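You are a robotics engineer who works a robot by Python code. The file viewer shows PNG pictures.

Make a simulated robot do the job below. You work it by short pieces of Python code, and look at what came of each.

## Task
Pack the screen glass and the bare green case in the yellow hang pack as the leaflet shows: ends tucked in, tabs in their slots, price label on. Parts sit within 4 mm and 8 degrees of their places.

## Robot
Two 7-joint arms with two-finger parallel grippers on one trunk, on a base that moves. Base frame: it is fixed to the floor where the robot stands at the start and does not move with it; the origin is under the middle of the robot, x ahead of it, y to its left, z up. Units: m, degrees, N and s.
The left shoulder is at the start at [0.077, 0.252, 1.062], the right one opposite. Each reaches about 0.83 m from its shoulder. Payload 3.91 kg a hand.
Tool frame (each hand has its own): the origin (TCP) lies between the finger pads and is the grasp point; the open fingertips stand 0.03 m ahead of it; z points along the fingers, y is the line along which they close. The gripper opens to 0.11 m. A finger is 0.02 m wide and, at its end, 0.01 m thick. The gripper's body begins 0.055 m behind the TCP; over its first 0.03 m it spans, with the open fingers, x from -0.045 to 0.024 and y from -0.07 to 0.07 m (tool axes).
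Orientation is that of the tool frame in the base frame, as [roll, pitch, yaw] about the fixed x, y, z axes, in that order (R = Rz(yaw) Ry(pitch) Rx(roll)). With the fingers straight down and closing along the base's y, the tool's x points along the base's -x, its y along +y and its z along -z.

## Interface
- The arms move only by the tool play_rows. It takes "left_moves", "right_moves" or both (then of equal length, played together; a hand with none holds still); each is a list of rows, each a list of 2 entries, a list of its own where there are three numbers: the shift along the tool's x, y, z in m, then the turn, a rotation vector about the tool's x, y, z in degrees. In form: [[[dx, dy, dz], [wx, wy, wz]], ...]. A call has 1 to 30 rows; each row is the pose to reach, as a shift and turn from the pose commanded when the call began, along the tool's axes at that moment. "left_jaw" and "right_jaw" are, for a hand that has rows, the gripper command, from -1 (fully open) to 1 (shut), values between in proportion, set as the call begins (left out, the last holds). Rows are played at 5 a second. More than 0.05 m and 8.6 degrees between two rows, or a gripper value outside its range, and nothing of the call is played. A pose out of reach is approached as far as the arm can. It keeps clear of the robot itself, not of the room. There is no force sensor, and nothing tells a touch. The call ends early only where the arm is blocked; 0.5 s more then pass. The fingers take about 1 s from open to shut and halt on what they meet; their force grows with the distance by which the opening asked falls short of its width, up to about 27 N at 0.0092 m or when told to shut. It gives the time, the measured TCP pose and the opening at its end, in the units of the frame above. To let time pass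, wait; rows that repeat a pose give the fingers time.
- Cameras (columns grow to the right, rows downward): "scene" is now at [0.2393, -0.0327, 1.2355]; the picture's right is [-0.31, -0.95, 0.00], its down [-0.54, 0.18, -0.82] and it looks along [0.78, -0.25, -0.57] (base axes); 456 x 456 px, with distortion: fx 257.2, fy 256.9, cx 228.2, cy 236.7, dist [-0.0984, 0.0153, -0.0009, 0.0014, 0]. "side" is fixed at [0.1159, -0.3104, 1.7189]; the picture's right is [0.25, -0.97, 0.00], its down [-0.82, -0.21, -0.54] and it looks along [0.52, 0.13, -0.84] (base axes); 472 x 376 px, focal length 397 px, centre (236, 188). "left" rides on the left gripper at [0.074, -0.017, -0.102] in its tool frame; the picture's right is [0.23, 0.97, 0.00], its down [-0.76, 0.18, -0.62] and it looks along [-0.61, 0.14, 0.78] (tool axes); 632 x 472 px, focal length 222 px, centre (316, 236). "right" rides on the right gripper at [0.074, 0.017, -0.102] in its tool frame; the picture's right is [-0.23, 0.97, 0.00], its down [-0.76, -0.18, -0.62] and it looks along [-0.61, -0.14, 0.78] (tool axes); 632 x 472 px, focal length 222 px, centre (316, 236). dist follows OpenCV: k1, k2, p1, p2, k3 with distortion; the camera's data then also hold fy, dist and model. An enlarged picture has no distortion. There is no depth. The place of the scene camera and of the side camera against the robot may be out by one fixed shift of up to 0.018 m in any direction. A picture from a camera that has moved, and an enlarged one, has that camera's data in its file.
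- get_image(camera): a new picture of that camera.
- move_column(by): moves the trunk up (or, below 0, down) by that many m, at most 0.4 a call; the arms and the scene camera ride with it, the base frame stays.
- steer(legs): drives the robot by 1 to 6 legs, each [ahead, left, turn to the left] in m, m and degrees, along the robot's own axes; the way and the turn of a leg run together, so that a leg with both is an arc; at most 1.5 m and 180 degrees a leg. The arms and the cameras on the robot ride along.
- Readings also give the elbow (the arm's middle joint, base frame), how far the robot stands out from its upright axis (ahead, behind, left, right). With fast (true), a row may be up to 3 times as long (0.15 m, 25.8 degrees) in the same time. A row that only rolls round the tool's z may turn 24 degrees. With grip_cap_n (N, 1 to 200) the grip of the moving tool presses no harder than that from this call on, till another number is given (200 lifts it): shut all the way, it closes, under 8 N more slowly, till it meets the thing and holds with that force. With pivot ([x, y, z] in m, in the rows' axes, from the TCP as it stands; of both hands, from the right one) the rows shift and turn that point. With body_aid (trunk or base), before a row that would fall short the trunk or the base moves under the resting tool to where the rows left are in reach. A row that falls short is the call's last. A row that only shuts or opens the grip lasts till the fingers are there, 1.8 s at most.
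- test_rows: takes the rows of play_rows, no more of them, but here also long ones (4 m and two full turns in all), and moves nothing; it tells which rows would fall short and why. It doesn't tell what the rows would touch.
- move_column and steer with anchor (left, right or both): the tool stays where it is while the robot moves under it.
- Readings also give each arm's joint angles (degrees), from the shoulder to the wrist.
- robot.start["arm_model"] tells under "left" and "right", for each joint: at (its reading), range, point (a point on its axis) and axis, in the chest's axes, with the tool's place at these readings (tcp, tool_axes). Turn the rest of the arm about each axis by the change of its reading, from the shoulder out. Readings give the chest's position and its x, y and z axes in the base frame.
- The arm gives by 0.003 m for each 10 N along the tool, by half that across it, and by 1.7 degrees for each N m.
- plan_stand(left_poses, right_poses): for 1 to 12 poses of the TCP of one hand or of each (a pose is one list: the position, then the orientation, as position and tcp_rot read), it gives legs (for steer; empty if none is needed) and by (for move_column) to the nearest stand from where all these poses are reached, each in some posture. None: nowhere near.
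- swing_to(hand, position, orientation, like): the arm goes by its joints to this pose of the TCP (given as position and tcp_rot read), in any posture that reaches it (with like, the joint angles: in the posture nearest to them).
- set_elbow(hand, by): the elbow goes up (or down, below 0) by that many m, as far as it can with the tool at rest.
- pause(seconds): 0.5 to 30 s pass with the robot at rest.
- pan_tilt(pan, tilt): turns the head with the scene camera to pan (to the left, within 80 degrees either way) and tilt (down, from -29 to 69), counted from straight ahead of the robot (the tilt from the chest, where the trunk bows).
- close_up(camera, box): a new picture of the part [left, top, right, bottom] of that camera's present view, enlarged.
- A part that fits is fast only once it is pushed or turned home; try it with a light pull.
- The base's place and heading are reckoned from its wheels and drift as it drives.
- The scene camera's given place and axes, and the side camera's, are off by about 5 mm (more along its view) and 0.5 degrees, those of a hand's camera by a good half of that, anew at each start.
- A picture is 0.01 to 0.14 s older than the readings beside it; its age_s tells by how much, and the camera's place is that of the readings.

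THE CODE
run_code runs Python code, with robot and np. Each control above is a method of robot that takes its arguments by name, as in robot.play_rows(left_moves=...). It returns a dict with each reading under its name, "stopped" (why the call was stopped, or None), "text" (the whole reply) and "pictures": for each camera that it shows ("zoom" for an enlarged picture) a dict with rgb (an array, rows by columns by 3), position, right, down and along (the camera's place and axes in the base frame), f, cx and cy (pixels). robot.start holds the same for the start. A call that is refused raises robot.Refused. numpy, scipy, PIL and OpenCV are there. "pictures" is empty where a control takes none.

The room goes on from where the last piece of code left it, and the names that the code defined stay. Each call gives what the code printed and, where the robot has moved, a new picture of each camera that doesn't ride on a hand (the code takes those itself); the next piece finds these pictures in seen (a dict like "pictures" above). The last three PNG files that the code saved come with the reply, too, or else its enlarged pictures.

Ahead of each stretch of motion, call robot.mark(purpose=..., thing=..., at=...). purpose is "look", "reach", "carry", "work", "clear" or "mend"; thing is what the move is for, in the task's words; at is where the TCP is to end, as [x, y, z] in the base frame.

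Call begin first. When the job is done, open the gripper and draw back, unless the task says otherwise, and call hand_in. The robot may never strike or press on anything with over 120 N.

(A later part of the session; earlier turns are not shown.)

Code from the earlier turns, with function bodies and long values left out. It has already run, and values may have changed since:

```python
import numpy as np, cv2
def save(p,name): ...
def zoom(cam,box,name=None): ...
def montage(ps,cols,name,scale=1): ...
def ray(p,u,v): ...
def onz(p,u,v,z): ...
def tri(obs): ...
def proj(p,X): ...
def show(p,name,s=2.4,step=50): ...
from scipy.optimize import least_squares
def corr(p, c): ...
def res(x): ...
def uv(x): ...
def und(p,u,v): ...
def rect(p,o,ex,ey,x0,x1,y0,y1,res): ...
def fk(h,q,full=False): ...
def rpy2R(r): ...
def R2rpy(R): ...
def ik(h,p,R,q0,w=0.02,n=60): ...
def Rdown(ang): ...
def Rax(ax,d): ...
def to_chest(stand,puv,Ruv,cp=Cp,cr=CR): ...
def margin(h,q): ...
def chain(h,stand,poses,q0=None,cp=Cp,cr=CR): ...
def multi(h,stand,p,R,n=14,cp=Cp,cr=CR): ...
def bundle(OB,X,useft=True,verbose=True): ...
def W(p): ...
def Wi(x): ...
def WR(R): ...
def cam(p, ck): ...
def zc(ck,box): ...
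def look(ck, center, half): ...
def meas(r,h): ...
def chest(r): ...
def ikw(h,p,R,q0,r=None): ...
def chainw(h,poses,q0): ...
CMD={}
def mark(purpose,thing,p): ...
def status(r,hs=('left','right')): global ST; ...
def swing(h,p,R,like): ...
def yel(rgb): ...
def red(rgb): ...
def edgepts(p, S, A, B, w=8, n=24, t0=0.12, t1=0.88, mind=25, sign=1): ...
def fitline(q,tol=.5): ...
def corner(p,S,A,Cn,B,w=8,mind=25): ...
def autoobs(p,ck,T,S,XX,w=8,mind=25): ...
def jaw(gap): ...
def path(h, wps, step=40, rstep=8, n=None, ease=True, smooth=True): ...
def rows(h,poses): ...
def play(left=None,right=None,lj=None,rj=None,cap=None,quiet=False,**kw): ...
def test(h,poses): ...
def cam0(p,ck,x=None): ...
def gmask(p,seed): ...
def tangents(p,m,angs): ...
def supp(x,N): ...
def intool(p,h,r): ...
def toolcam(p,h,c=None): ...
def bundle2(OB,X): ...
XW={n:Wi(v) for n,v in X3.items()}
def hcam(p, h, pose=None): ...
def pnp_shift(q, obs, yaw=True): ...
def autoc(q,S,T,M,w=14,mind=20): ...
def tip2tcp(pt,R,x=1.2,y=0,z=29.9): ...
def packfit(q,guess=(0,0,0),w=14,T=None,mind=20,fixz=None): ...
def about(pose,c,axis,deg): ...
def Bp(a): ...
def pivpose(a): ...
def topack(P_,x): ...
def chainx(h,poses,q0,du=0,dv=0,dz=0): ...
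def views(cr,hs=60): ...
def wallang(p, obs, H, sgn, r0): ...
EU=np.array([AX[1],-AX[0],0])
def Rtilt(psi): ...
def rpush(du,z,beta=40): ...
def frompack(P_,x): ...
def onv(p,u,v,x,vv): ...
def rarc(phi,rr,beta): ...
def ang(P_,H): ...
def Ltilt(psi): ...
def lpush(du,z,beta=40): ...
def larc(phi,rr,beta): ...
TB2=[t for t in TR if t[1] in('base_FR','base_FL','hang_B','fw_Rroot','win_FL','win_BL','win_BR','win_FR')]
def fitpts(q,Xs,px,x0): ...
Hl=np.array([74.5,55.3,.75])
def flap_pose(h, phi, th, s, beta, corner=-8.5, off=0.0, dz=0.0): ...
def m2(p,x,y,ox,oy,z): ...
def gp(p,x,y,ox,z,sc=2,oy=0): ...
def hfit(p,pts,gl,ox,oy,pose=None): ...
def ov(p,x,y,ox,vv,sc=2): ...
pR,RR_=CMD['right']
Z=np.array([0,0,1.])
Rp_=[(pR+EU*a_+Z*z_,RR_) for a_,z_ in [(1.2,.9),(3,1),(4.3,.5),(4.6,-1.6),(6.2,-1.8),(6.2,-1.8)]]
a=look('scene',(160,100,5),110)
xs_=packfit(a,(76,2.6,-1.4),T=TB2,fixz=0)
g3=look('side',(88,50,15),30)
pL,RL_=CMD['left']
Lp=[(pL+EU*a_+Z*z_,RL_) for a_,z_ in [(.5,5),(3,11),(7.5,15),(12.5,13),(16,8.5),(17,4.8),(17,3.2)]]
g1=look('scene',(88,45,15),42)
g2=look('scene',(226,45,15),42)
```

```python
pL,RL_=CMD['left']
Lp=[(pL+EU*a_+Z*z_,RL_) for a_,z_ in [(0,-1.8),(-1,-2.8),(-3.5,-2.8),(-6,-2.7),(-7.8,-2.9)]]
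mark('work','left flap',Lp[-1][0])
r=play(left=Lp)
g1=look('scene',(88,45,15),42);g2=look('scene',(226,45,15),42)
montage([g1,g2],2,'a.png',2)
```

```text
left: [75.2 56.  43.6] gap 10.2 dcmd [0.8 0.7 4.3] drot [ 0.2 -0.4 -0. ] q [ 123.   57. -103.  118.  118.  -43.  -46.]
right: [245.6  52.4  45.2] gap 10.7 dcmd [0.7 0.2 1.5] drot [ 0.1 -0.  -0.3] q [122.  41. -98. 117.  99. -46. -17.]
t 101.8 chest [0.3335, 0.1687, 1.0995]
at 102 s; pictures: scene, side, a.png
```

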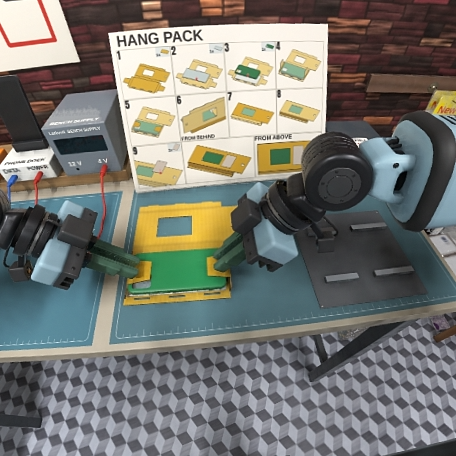

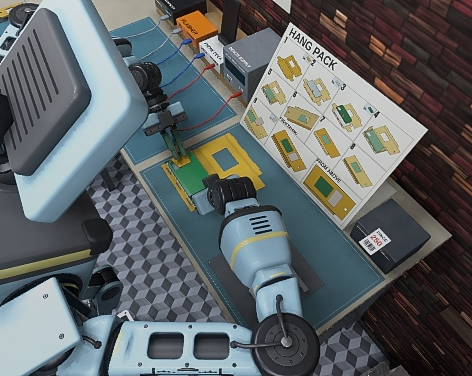

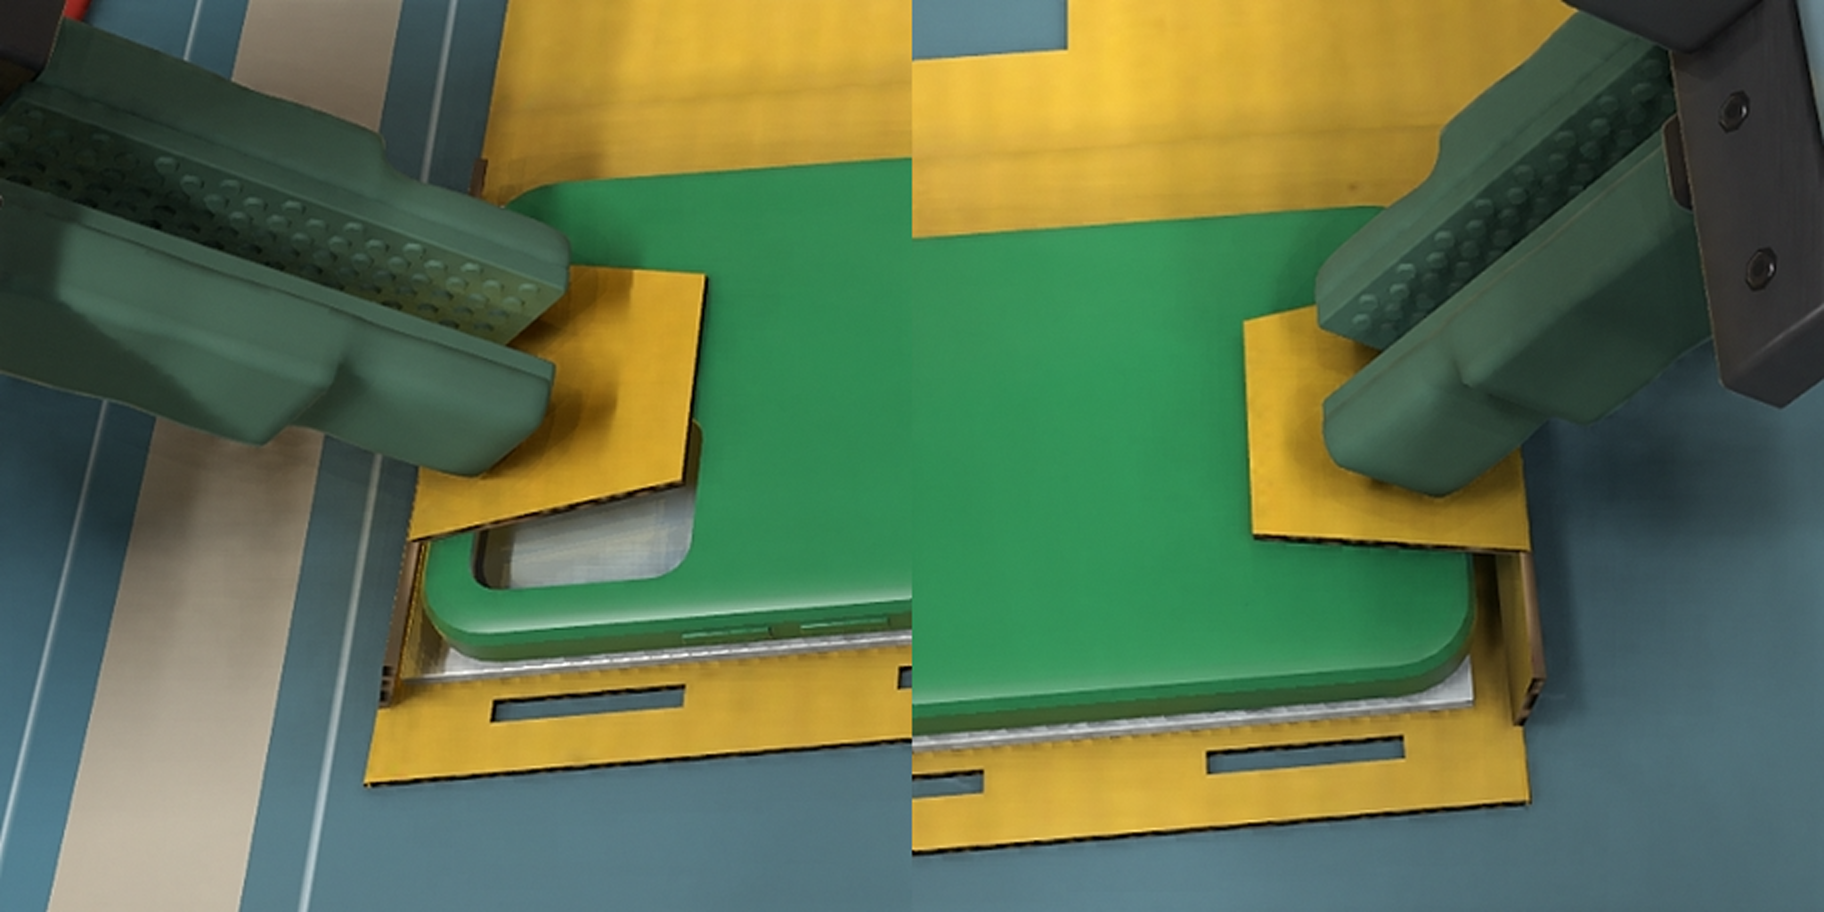

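```python
for nm,cm,px_ in [('A',(70.9,43.6),(516,358)),('B',(65.1,39.0),(480,387)),('C',(82.1,42.2),(589,352)),('D',(74.3,39.3),(553,365))]:
    P_=ov(g1,*px_,0,43);print(nm,P_,'minus cmd',np.round([P_[0]+76.4-cm[0],P_[2]-cm[1]],1))
print('L: wall top',ov(g1,384,668,0,8.3),'bottom',ov(g1,384,706,0,8.3),'H2',ov(g1,409,541,0,26.5),'tip',ov(g1,684,482,0,32.5),'tip back',ov(g1,705,274,0,66.2))
print('R: wall top',ov(g2,1540,680,912,8.3),'bottom',ov(g2,1519,724,912,8.3),'H2',ov(g2,1529,550,912,26.7),'tip',ov(g2,1252,534,912,32.9),'tip back',ov(g2,1244,321,912,66.4))
print('glass',gp(g2,1473,707,912,1.45),'case R',gp(g2,1474,620,912,6))
```

```text
A [22.7 43.  32.6] minus cmd [ 28.2 -11. ]
B [15.9 43.  26. ] minus cmd [ 27.2 -13. ]
C [32.5 43.  32.8] minus cmd [26.8 -9.4]
D [27.  43.  30.2] minus cmd [29.1 -9.1]
L: wall top [ 4.7  8.3 13.2] bottom [1.1 8.3 2.1] H2 [ 5.4 26.5 14.3] tip [41.9 32.5 14.1] tip back [41.7 66.2 15.1]
R: wall top [169.4   8.3  13.7] bottom [166.7   8.3   1.7] H2 [169.7  26.7  14.9] tip [133.2  32.9  13.9] tip back [133.4  66.4  14.8]
glass [160.9  11.4   1.4] case R [161.9  21.8   6. ]
at 102 s; pictures: none, as the robot has not moved
```

```python
r0=robot.get_image(camera='left');print(r0['text'][:900])
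c_=zoom('left',[210,120,430,284]);full=r0['pictures']['left']
d=look('side',(20,50,30),110);s_=look('scene',(0,55,40),110)
montage([c_,full,d,s_],2,'a.png',1.4)
```

```text
taken
at 102 s; pictures: a.png
```

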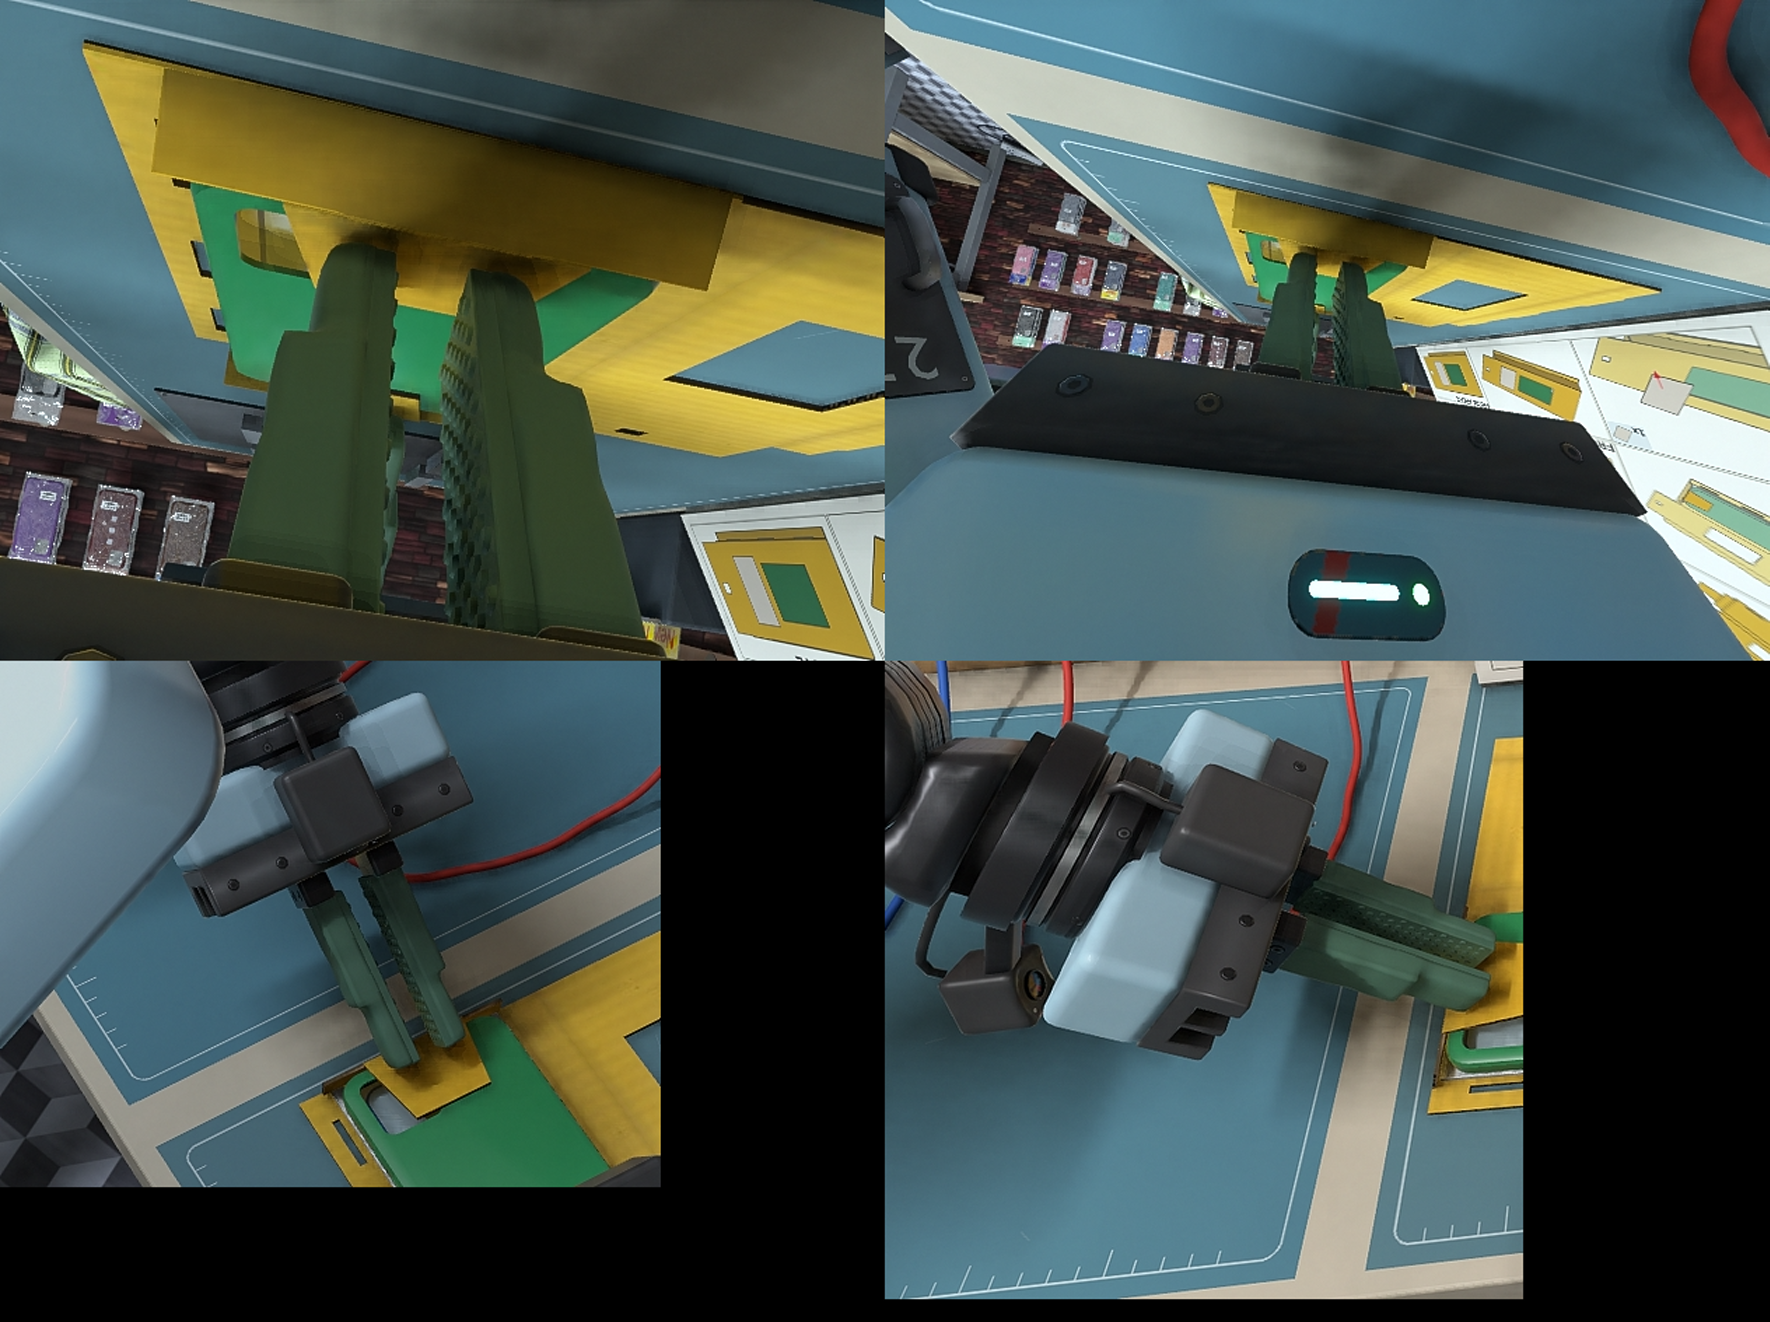

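```python
pL,RL_=CMD['left']
Lp=[(pL+EU*a_+Z*z_,RL_) for a_,z_ in [(0,4.5),(4,7.5),(10,8.5),(13,7.5),(11,6),(7,5.3),(4,5)]]
mark('mend','left flap',Lp[-1][0])
r=play(left=Lp)
g1=look('scene',(88,45,15),42);g2=look('scene',(226,45,15),42)
montage([g1,g2],2,'a.png',2)
```

```text
left: [77.2 54.3 45.3] gap 10.2 dcmd [-1.2 -0.9  1. ] drot [-0.  -0.2 -0.1] q [ 123.   56. -102.  118.  117.  -44.  -45.]
right: [245.5  52.4  45.3] gap 10.7 dcmd [0.6 0.2 1.6] drot [ 0.1 -0.  -0.3] q [122.  41. -98. 117.  99. -46. -17.]
t 103.5 chest [0.3338, 0.1687, 1.0995]
at 104 s; pictures: scene, side, a.png
```

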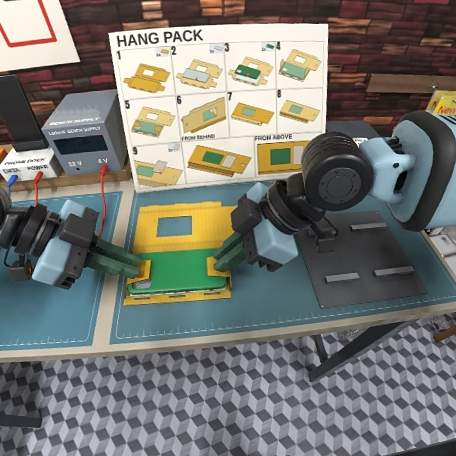

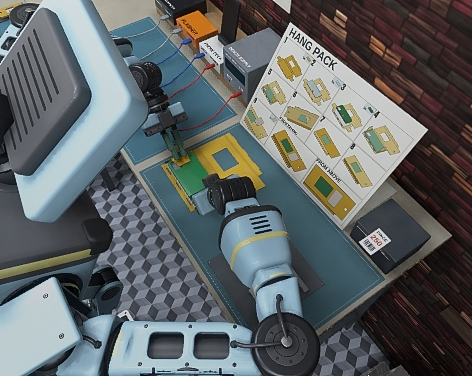

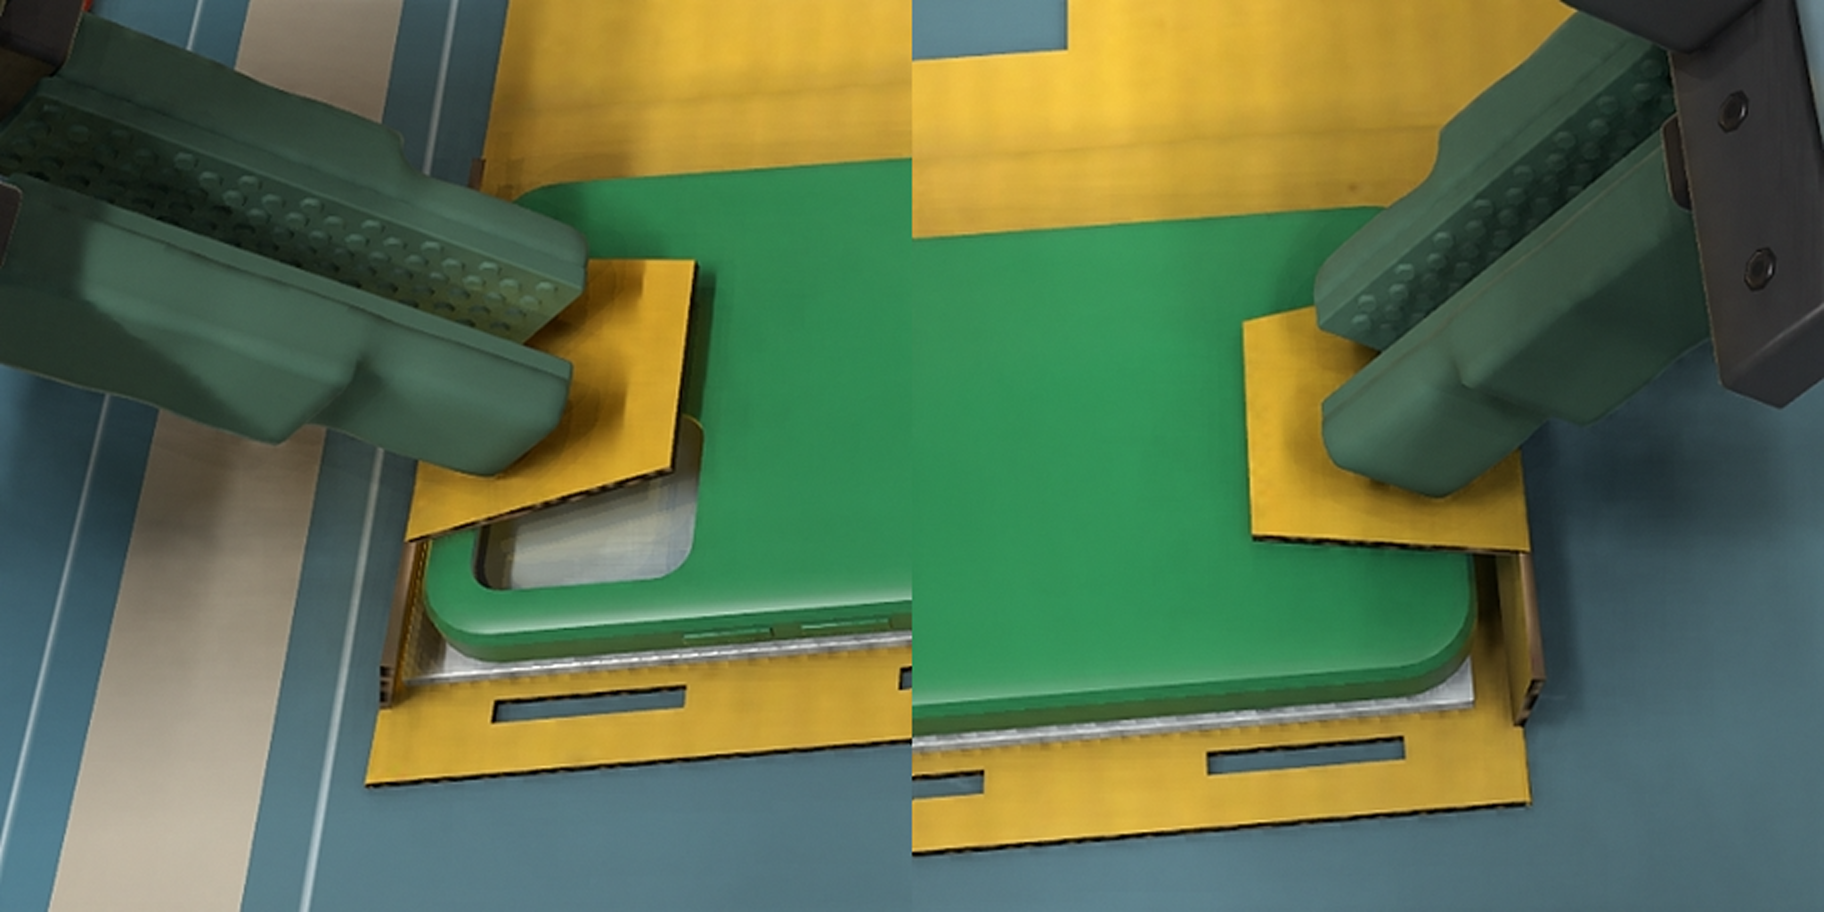

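```python
xr=np.array([75.4,4.5,1.0,-1.2]);Rw=Rdown(-1.2)
ptab=frompack([187,152.1,1.45],xr);ptab[2]=29.9
pR,RR_=CMD['right']
wp=[(pR+[3,0,9],Rtilt(-38)),(pR+[16,3,24],Rtilt(-33)),(np.array([272,75,82.]),Rtilt(-20)),(np.array([268,135,72.]),Rtilt(-5)),(ptab+[0,0,14],Rw)]
Rp_=path('right',wp,step=26,rstep=6)
print(len(Rp_),np.array([p_[0] for p_ in Rp_]).round(0).tolist())
mark('reach','hang tab of the lid',ptab)
# fingers stay shut till they are off the flap
r=play(right=Rp_[:3],quiet=True)
r=play(right=Rp_[3:],rj=jaw(98))
g1=look('scene',(88,45,15),42);g2=look('scene',(226,45,25),42);Zh=zoom('right',[150,70,480,316])
montage([g1,g2],2,'a.png',2);show(Zh,'b.png',2)
```

```text
9 [[250.0, 52.0, 56.0], [263.0, 57.0, 70.0], [269.0, 64.0, 78.0], [272.0, 75.0, 82.0], [271.0, 94.0, 81.0], [269.0, 120.0, 76.0], [267.0, 140.0, 69.0], [265.0, 150.0, 53.0], [265.0, 154.0, 44.0]]
right: [270.8  63.8  78.9] gap 10.7 dcmd [ 1.5 -0.2  0.4] drot [ 0.2 -0.  -0.1] q [130.  39. -98. 114. 102. -60. -16.]
t 105.3 chest [0.3345, 0.1685, 1.1003]
left: [77.  54.3 45. ] gap 10.2 dcmd [-1.3 -0.9  0.7] drot [-0.  -0.2 -0.1] q [ 124.   56. -104.  118.  118.  -42.  -46.]
right: [264.8 153.7  43.6] gap 98.4 dcmd [ 0.3 -0.8 -0.3] drot [-0.2 -0.2  0.1] q [ 131.   17. -105.   84.  102.  -79.  -24.]
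t 107.0 chest [0.3348, 0.1688, 1.102]
at 107 s; pictures: scene, side, a.png, b.png
```

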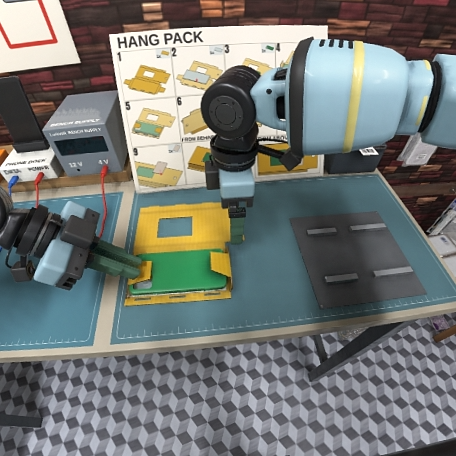

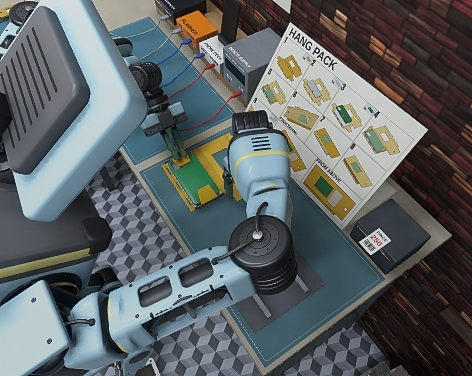

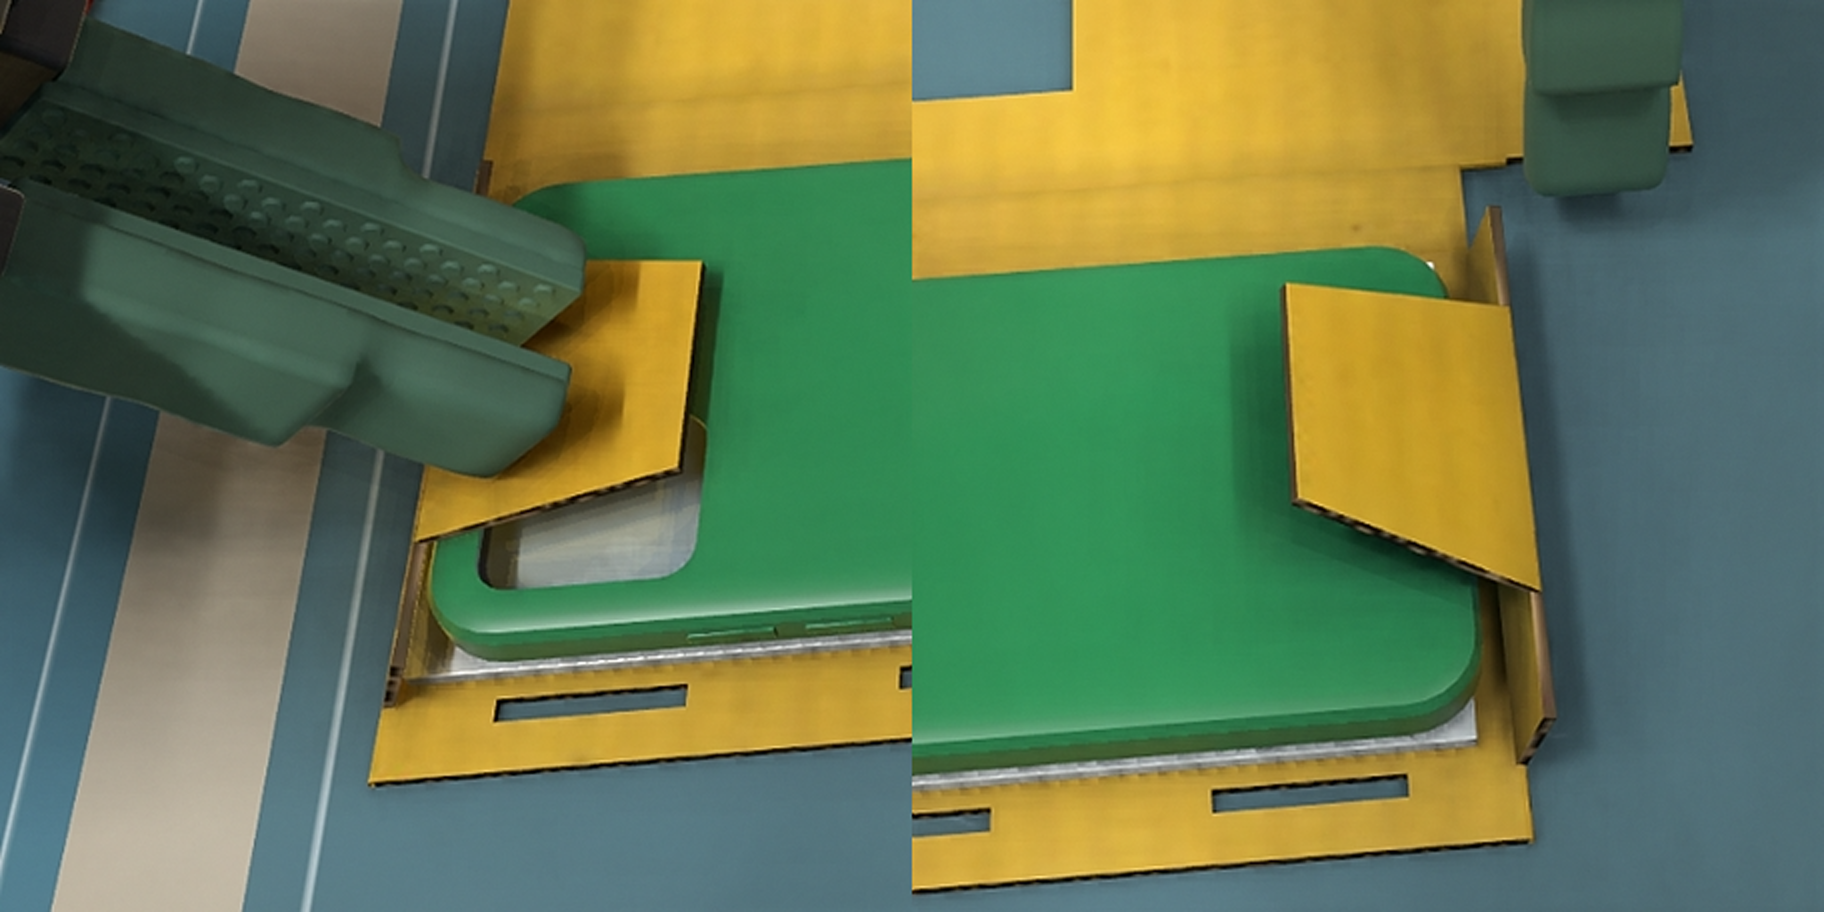

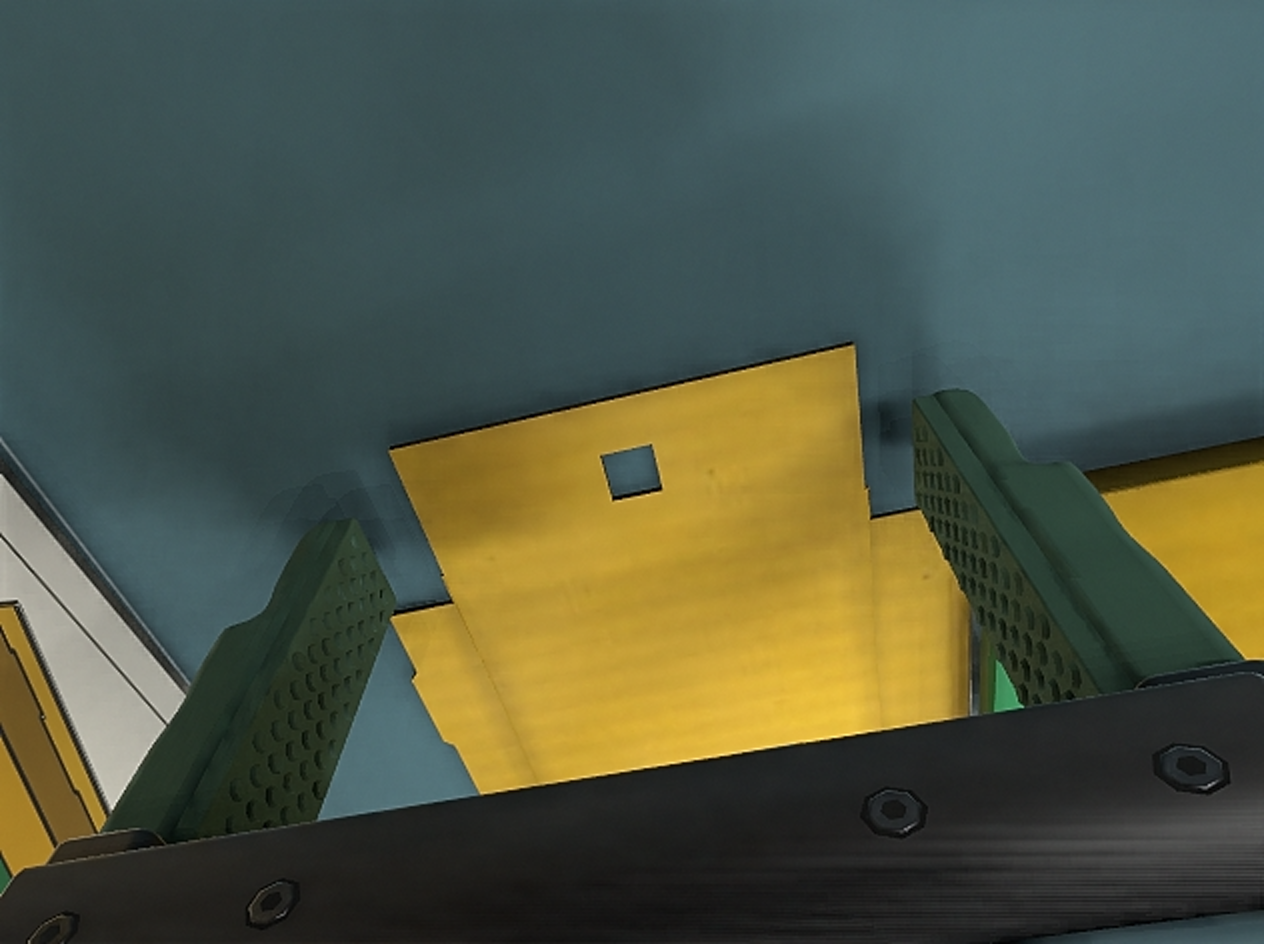

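```python
a=look('scene',(160,100,5),110);xs_=packfit(a,(76,2.6,-1.4),T=TB2,fixz=0)
print('R: wall top',ov(g2,1550,715,912,8.3),'bottom',ov(g2,1524,762,912,8.3),'H2',ov(g2,1540,591,912,26.7),'tip',ov(g2,1296,498,912,32.9),'tip back',ov(g2,1285,285,912,66.4))
def lcor(a_,z_,beta=38,x=10.7):
    R_=Ltilt(-beta);pt=Hl+EU*a_;return (tip2tcp(np.array([pt[0],pt[1],z_]),R_,x=x,z=30.3),R_)
pL,RL_=CMD['left'];print((pL+RL_@[10.7,0,30.3]-Hl*[1,1,0]).round(1))
Lp=[lcor(16,23,44),lcor(19,34,42),lcor(26,44,39),lcor(34,44),lcor(38,38)]
mark('mend','left flap',Lp[-1][0])
r=play(left=Lp)
g1=look('scene',(95,45,25),45);g3=look('side',(95,50,25),30);c_=zoom('left',[210,120,430,284])
montage([g1,g3,c_],2,'a.png',2)
```

```text
['base_FL', 'base_FR', 'fw_Rroot', 'win_FL', 'win_BL', 'win_BR', 'win_FR'] [76.57  2.61  0.   -1.33] res 5.3
R: wall top [170.4   8.3  15. ] bottom [167.1   8.3   2.1] H2 [170.9  26.7  14.6] tip [139.6  32.9  32.7] tip back [139.6  66.4  33. ]
[17.7 -0.3 15.3]
left: [102.2  54.   68.8] gap 10.2 dcmd [-0.1 -0.8  0.3] drot [ 0.1 -0.2  0. ] q [ 130.   50. -104.  118.  112.  -47.  -33.]
right: [264.8 153.9  43.9] gap 98.4 dcmd [ 0.2 -0.5 -0. ] drot [-0.2 -0.1  0.1] q [ 131.   17. -105.   85.  102.  -79.  -24.]
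t 108.3 chest [0.3349, 0.1688, 1.102]
at 108 s; pictures: scene, side
```

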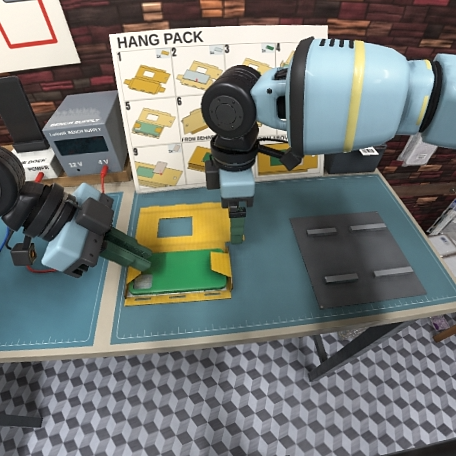

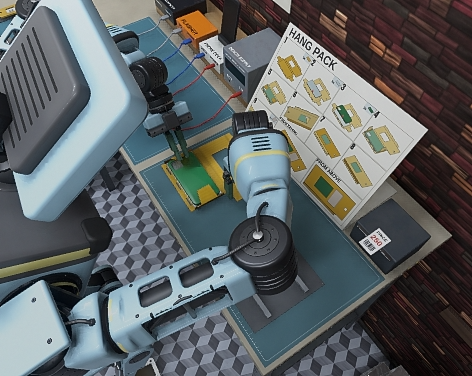

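```python
montage([g1,g3],2,'a.png',1.9);show(c_,'b.png',1.5)
```

```text
at 108 s; pictures: a.png, b.png
```

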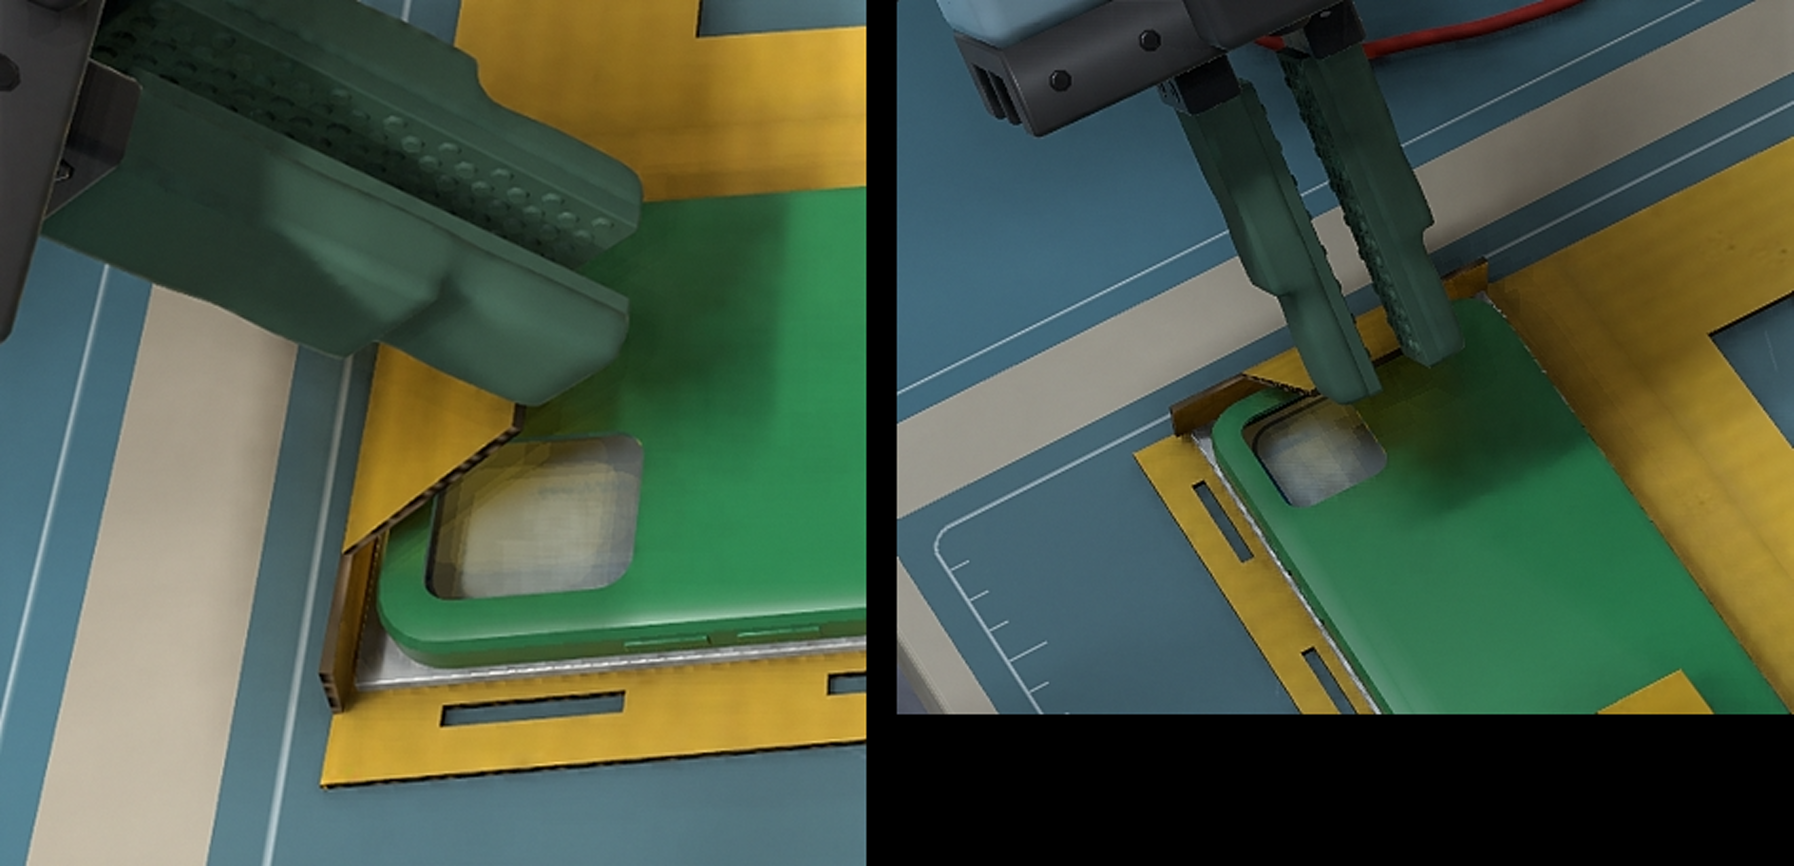

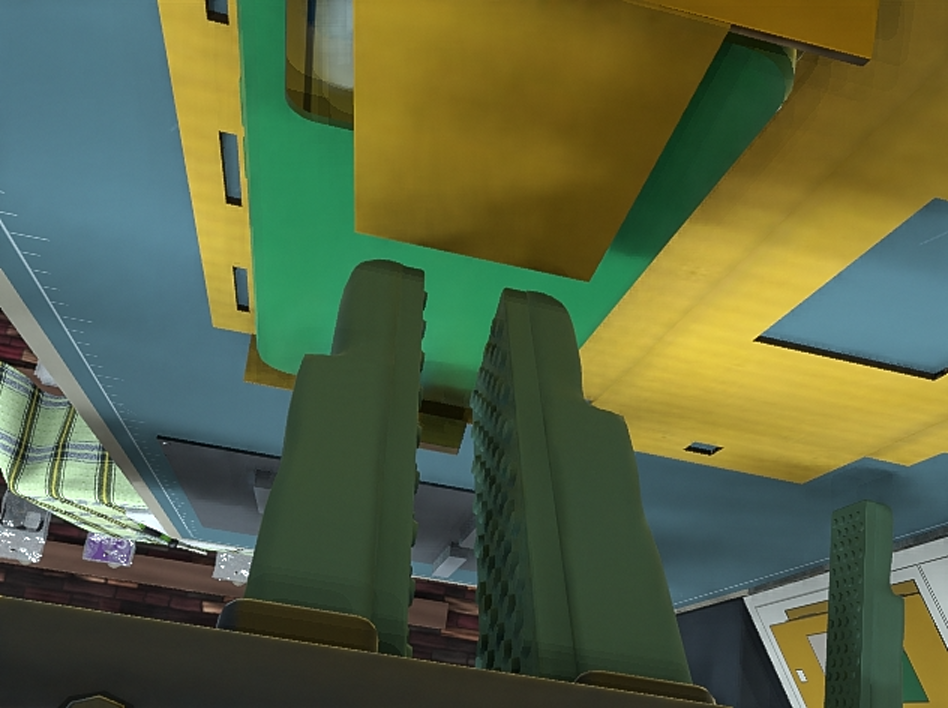

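```python
xs_=np.array([76.5,2.7,0,-1.31])
print('L: wall top',ov(g1,326,676,0,8.3,1.9),'bottom',ov(g1,337,712,0,8.3,1.9),'H2',ov(g1,346,553,0,26.5,1.9),'tip',ov(g1,518,429,0,32.5,1.9),'finger',ov(g1,628,298,0,43,1.9),ov(g1,528,405,0,36,1.9))
q_=hcam(c_,'left');xl_=np.array([74.2,3.7,0,-1.3])
print('hand view tip',onv(q_,355/1.5,232/1.5,xl_,32.5),onv(q_,591/1.5,280/1.5,xl_,66.2))
print(topack(tri([(g1,518/1.9,429/1.9),(g3,(1318-897)/1.9,394/1.9)])[0],xs_))
```

```text
L: wall top [ 3.   8.3 13. ] bottom [0.9 8.3 1.5] H2 [ 3.5 26.5 14.9] tip [32.6 32.5 35.4] finger [50.4 43.  50.5] [33.7 36.  35.9]
hand view tip [218.9  32.5 -62.2] [30.7 66.2 38. ]
[32.2 33.1 35. ]
at 108 s; pictures: none, as the robot has not moved
```

```python
Zh=zoom('right',[150,70,480,316]);q_=hcam(Zh,'right')
Xs_=np.array([XW[k] for k in ('hang_B','hang_F','fw_Rroot','fw_R','spine_R1')]);px_=np.array([(390,450),(855,346),(453,603),(392,617),(870,518)])/2
x_=fitpts(q_,Xs_,px_,[75,4,0,-1.2])
f=lambda x:(proj(q_,frompack(Xs_,np.array([x[0],x[1],x[2],-1.3])))-px_).ravel()
s_=least_squares(f,[75,4,0]);print(s_.x,np.abs(s_.fun).max())
xr=np.array([*s_.x,-1.3]);print(frompack([187,152.1,1.45],xr),ptab)
```

```text
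[77.2   4.52  0.96 -1.12] res 1.9
[76.86    4.8183  0.945 ] 1.8060903863087105
[266.1612 154.5483   2.395 ] [264.526  154.4141  29.9   ]
at 108 s; pictures: 442_zoom.png
```

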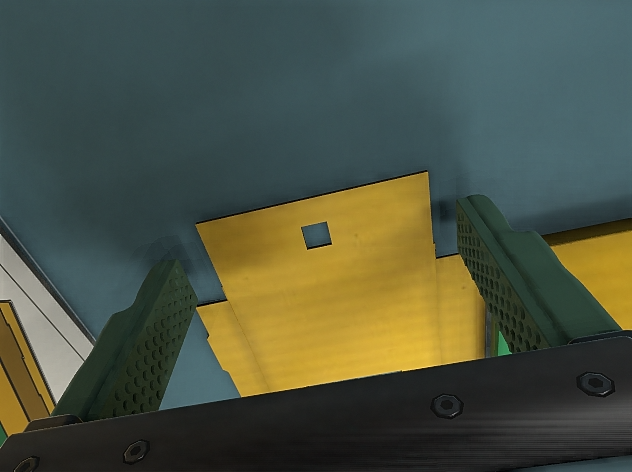

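```python
Rw=Rdown(-1.25);ptab=np.array([266.,154.6,29.9])
mark('reach','hang tab of the lid',ptab)
r=play(right=[(ptab+[0,0,5],Rw),(ptab+[0,0,.8],Rw),(ptab,Rw)],rj=jaw(93),quiet=True)
r=play(right=[(ptab,Rw)],rj=jaw(79.5),cap=14,quiet=True)
Zh=zoom('right',[170,90,450,299]);show(Zh,'a.png',2)
a=look('scene',(160,100,5),110);xs_=packfit(a,(76,2.6,-1.4),T=TB2,fixz=0)
```

```text
right: [265.8 155.2  30.7] gap 92.9 dcmd [-0.2  0.6  0.8] drot [-0.  -0.1  0.2] q [ 130.   17. -106.   85.  100.  -78.  -24.]
t 109.2 chest [0.3348, 0.1689, 1.102]
right: [265.8 155.4  30.7] gap 84.9 dcmd [-0.2  0.8  0.8] drot [-0.  -0.1 -0.1] q [ 130.   17. -106.   85.  100.  -78.  -24.]
t 110.0 chest [0.3348, 0.1689, 1.102]
['base_FL', 'base_FR', 'win_FL', 'win_BL', 'win_BR', 'win_FR'] [76.87  2.89  0.   -1.08] res 0.7
at 110 s; pictures: scene, side, a.png
```

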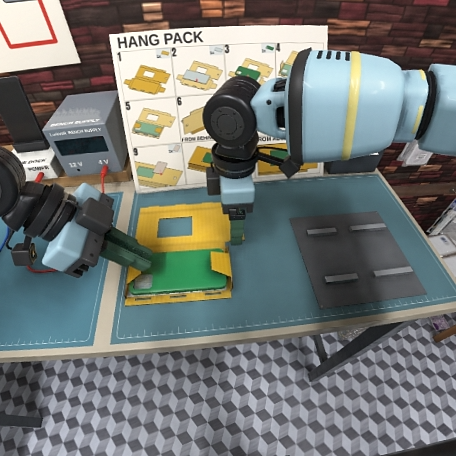

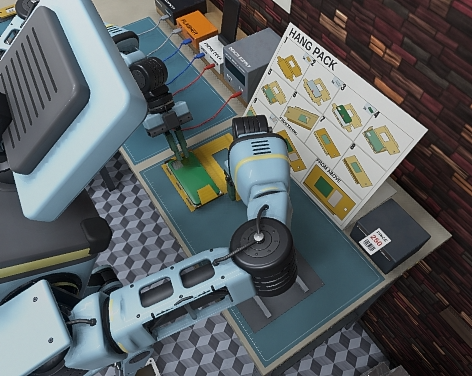

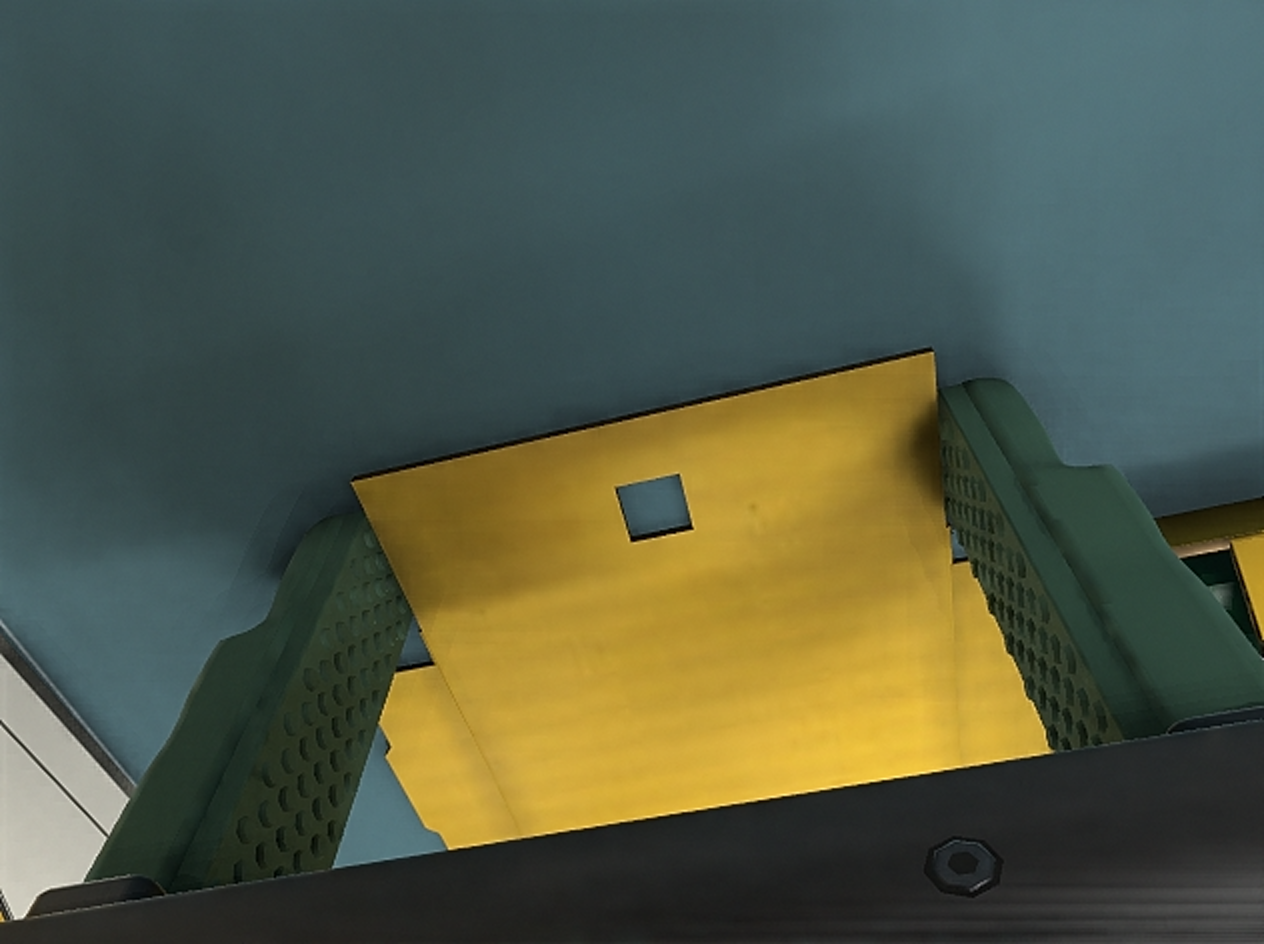

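```python
Hl=np.array([74.8,55.0,.75])
Lp=[lcor(41.5,33),lcor(40,28),lcor(37.3,24),lcor(35,19.5),lcor(33,16)]
mark('mend','left flap',Lp[-1][0])
r=play(left=Lp)
g1=look('scene',(88,45,20),45);c_=zoom('left',[200,90,440,269])
montage([g1,c_],2,'a.png',1.7)
a=look('scene',(160,100,5),110);xs_=packfit(a,(76,2.6,-1.4),T=TB2,fixz=0)
```

```text
left: [96.4 54.5 45.3] gap 10.3 dcmd [-1.2 -0.1 -1.2] drot [-0.1 -0.2 -0.2] q [ 126.   50. -106.  117.  110.  -45.  -35.]
right: [264.5 155.   30.2] gap 84.9 dcmd [-1.5  0.4  0.3] drot [ 0.   0.1 -0.1] q [ 128.   17. -106.   84.  100.  -78.  -24.]
t 111.5 chest [0.3336, 0.1698, 1.1111]
['base_FL', 'base_FR', 'win_FL', 'win_BL', 'win_BR', 'win_FR'] [75.53  3.4   0.   -1.35] res 0.8
at 112 s; pictures: scene, side
```

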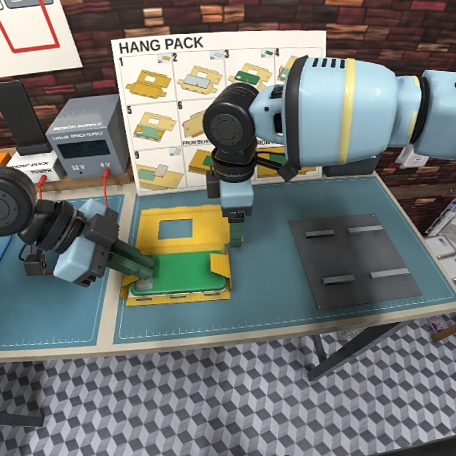

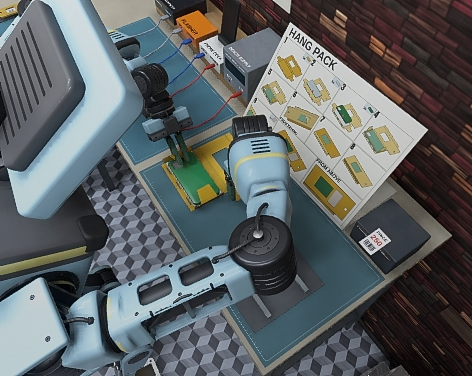

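```python
show(g1,'a.png',2.2);show(c_,'b.png',1.5)
```

```text
at 112 s; pictures: a.png, b.png
```

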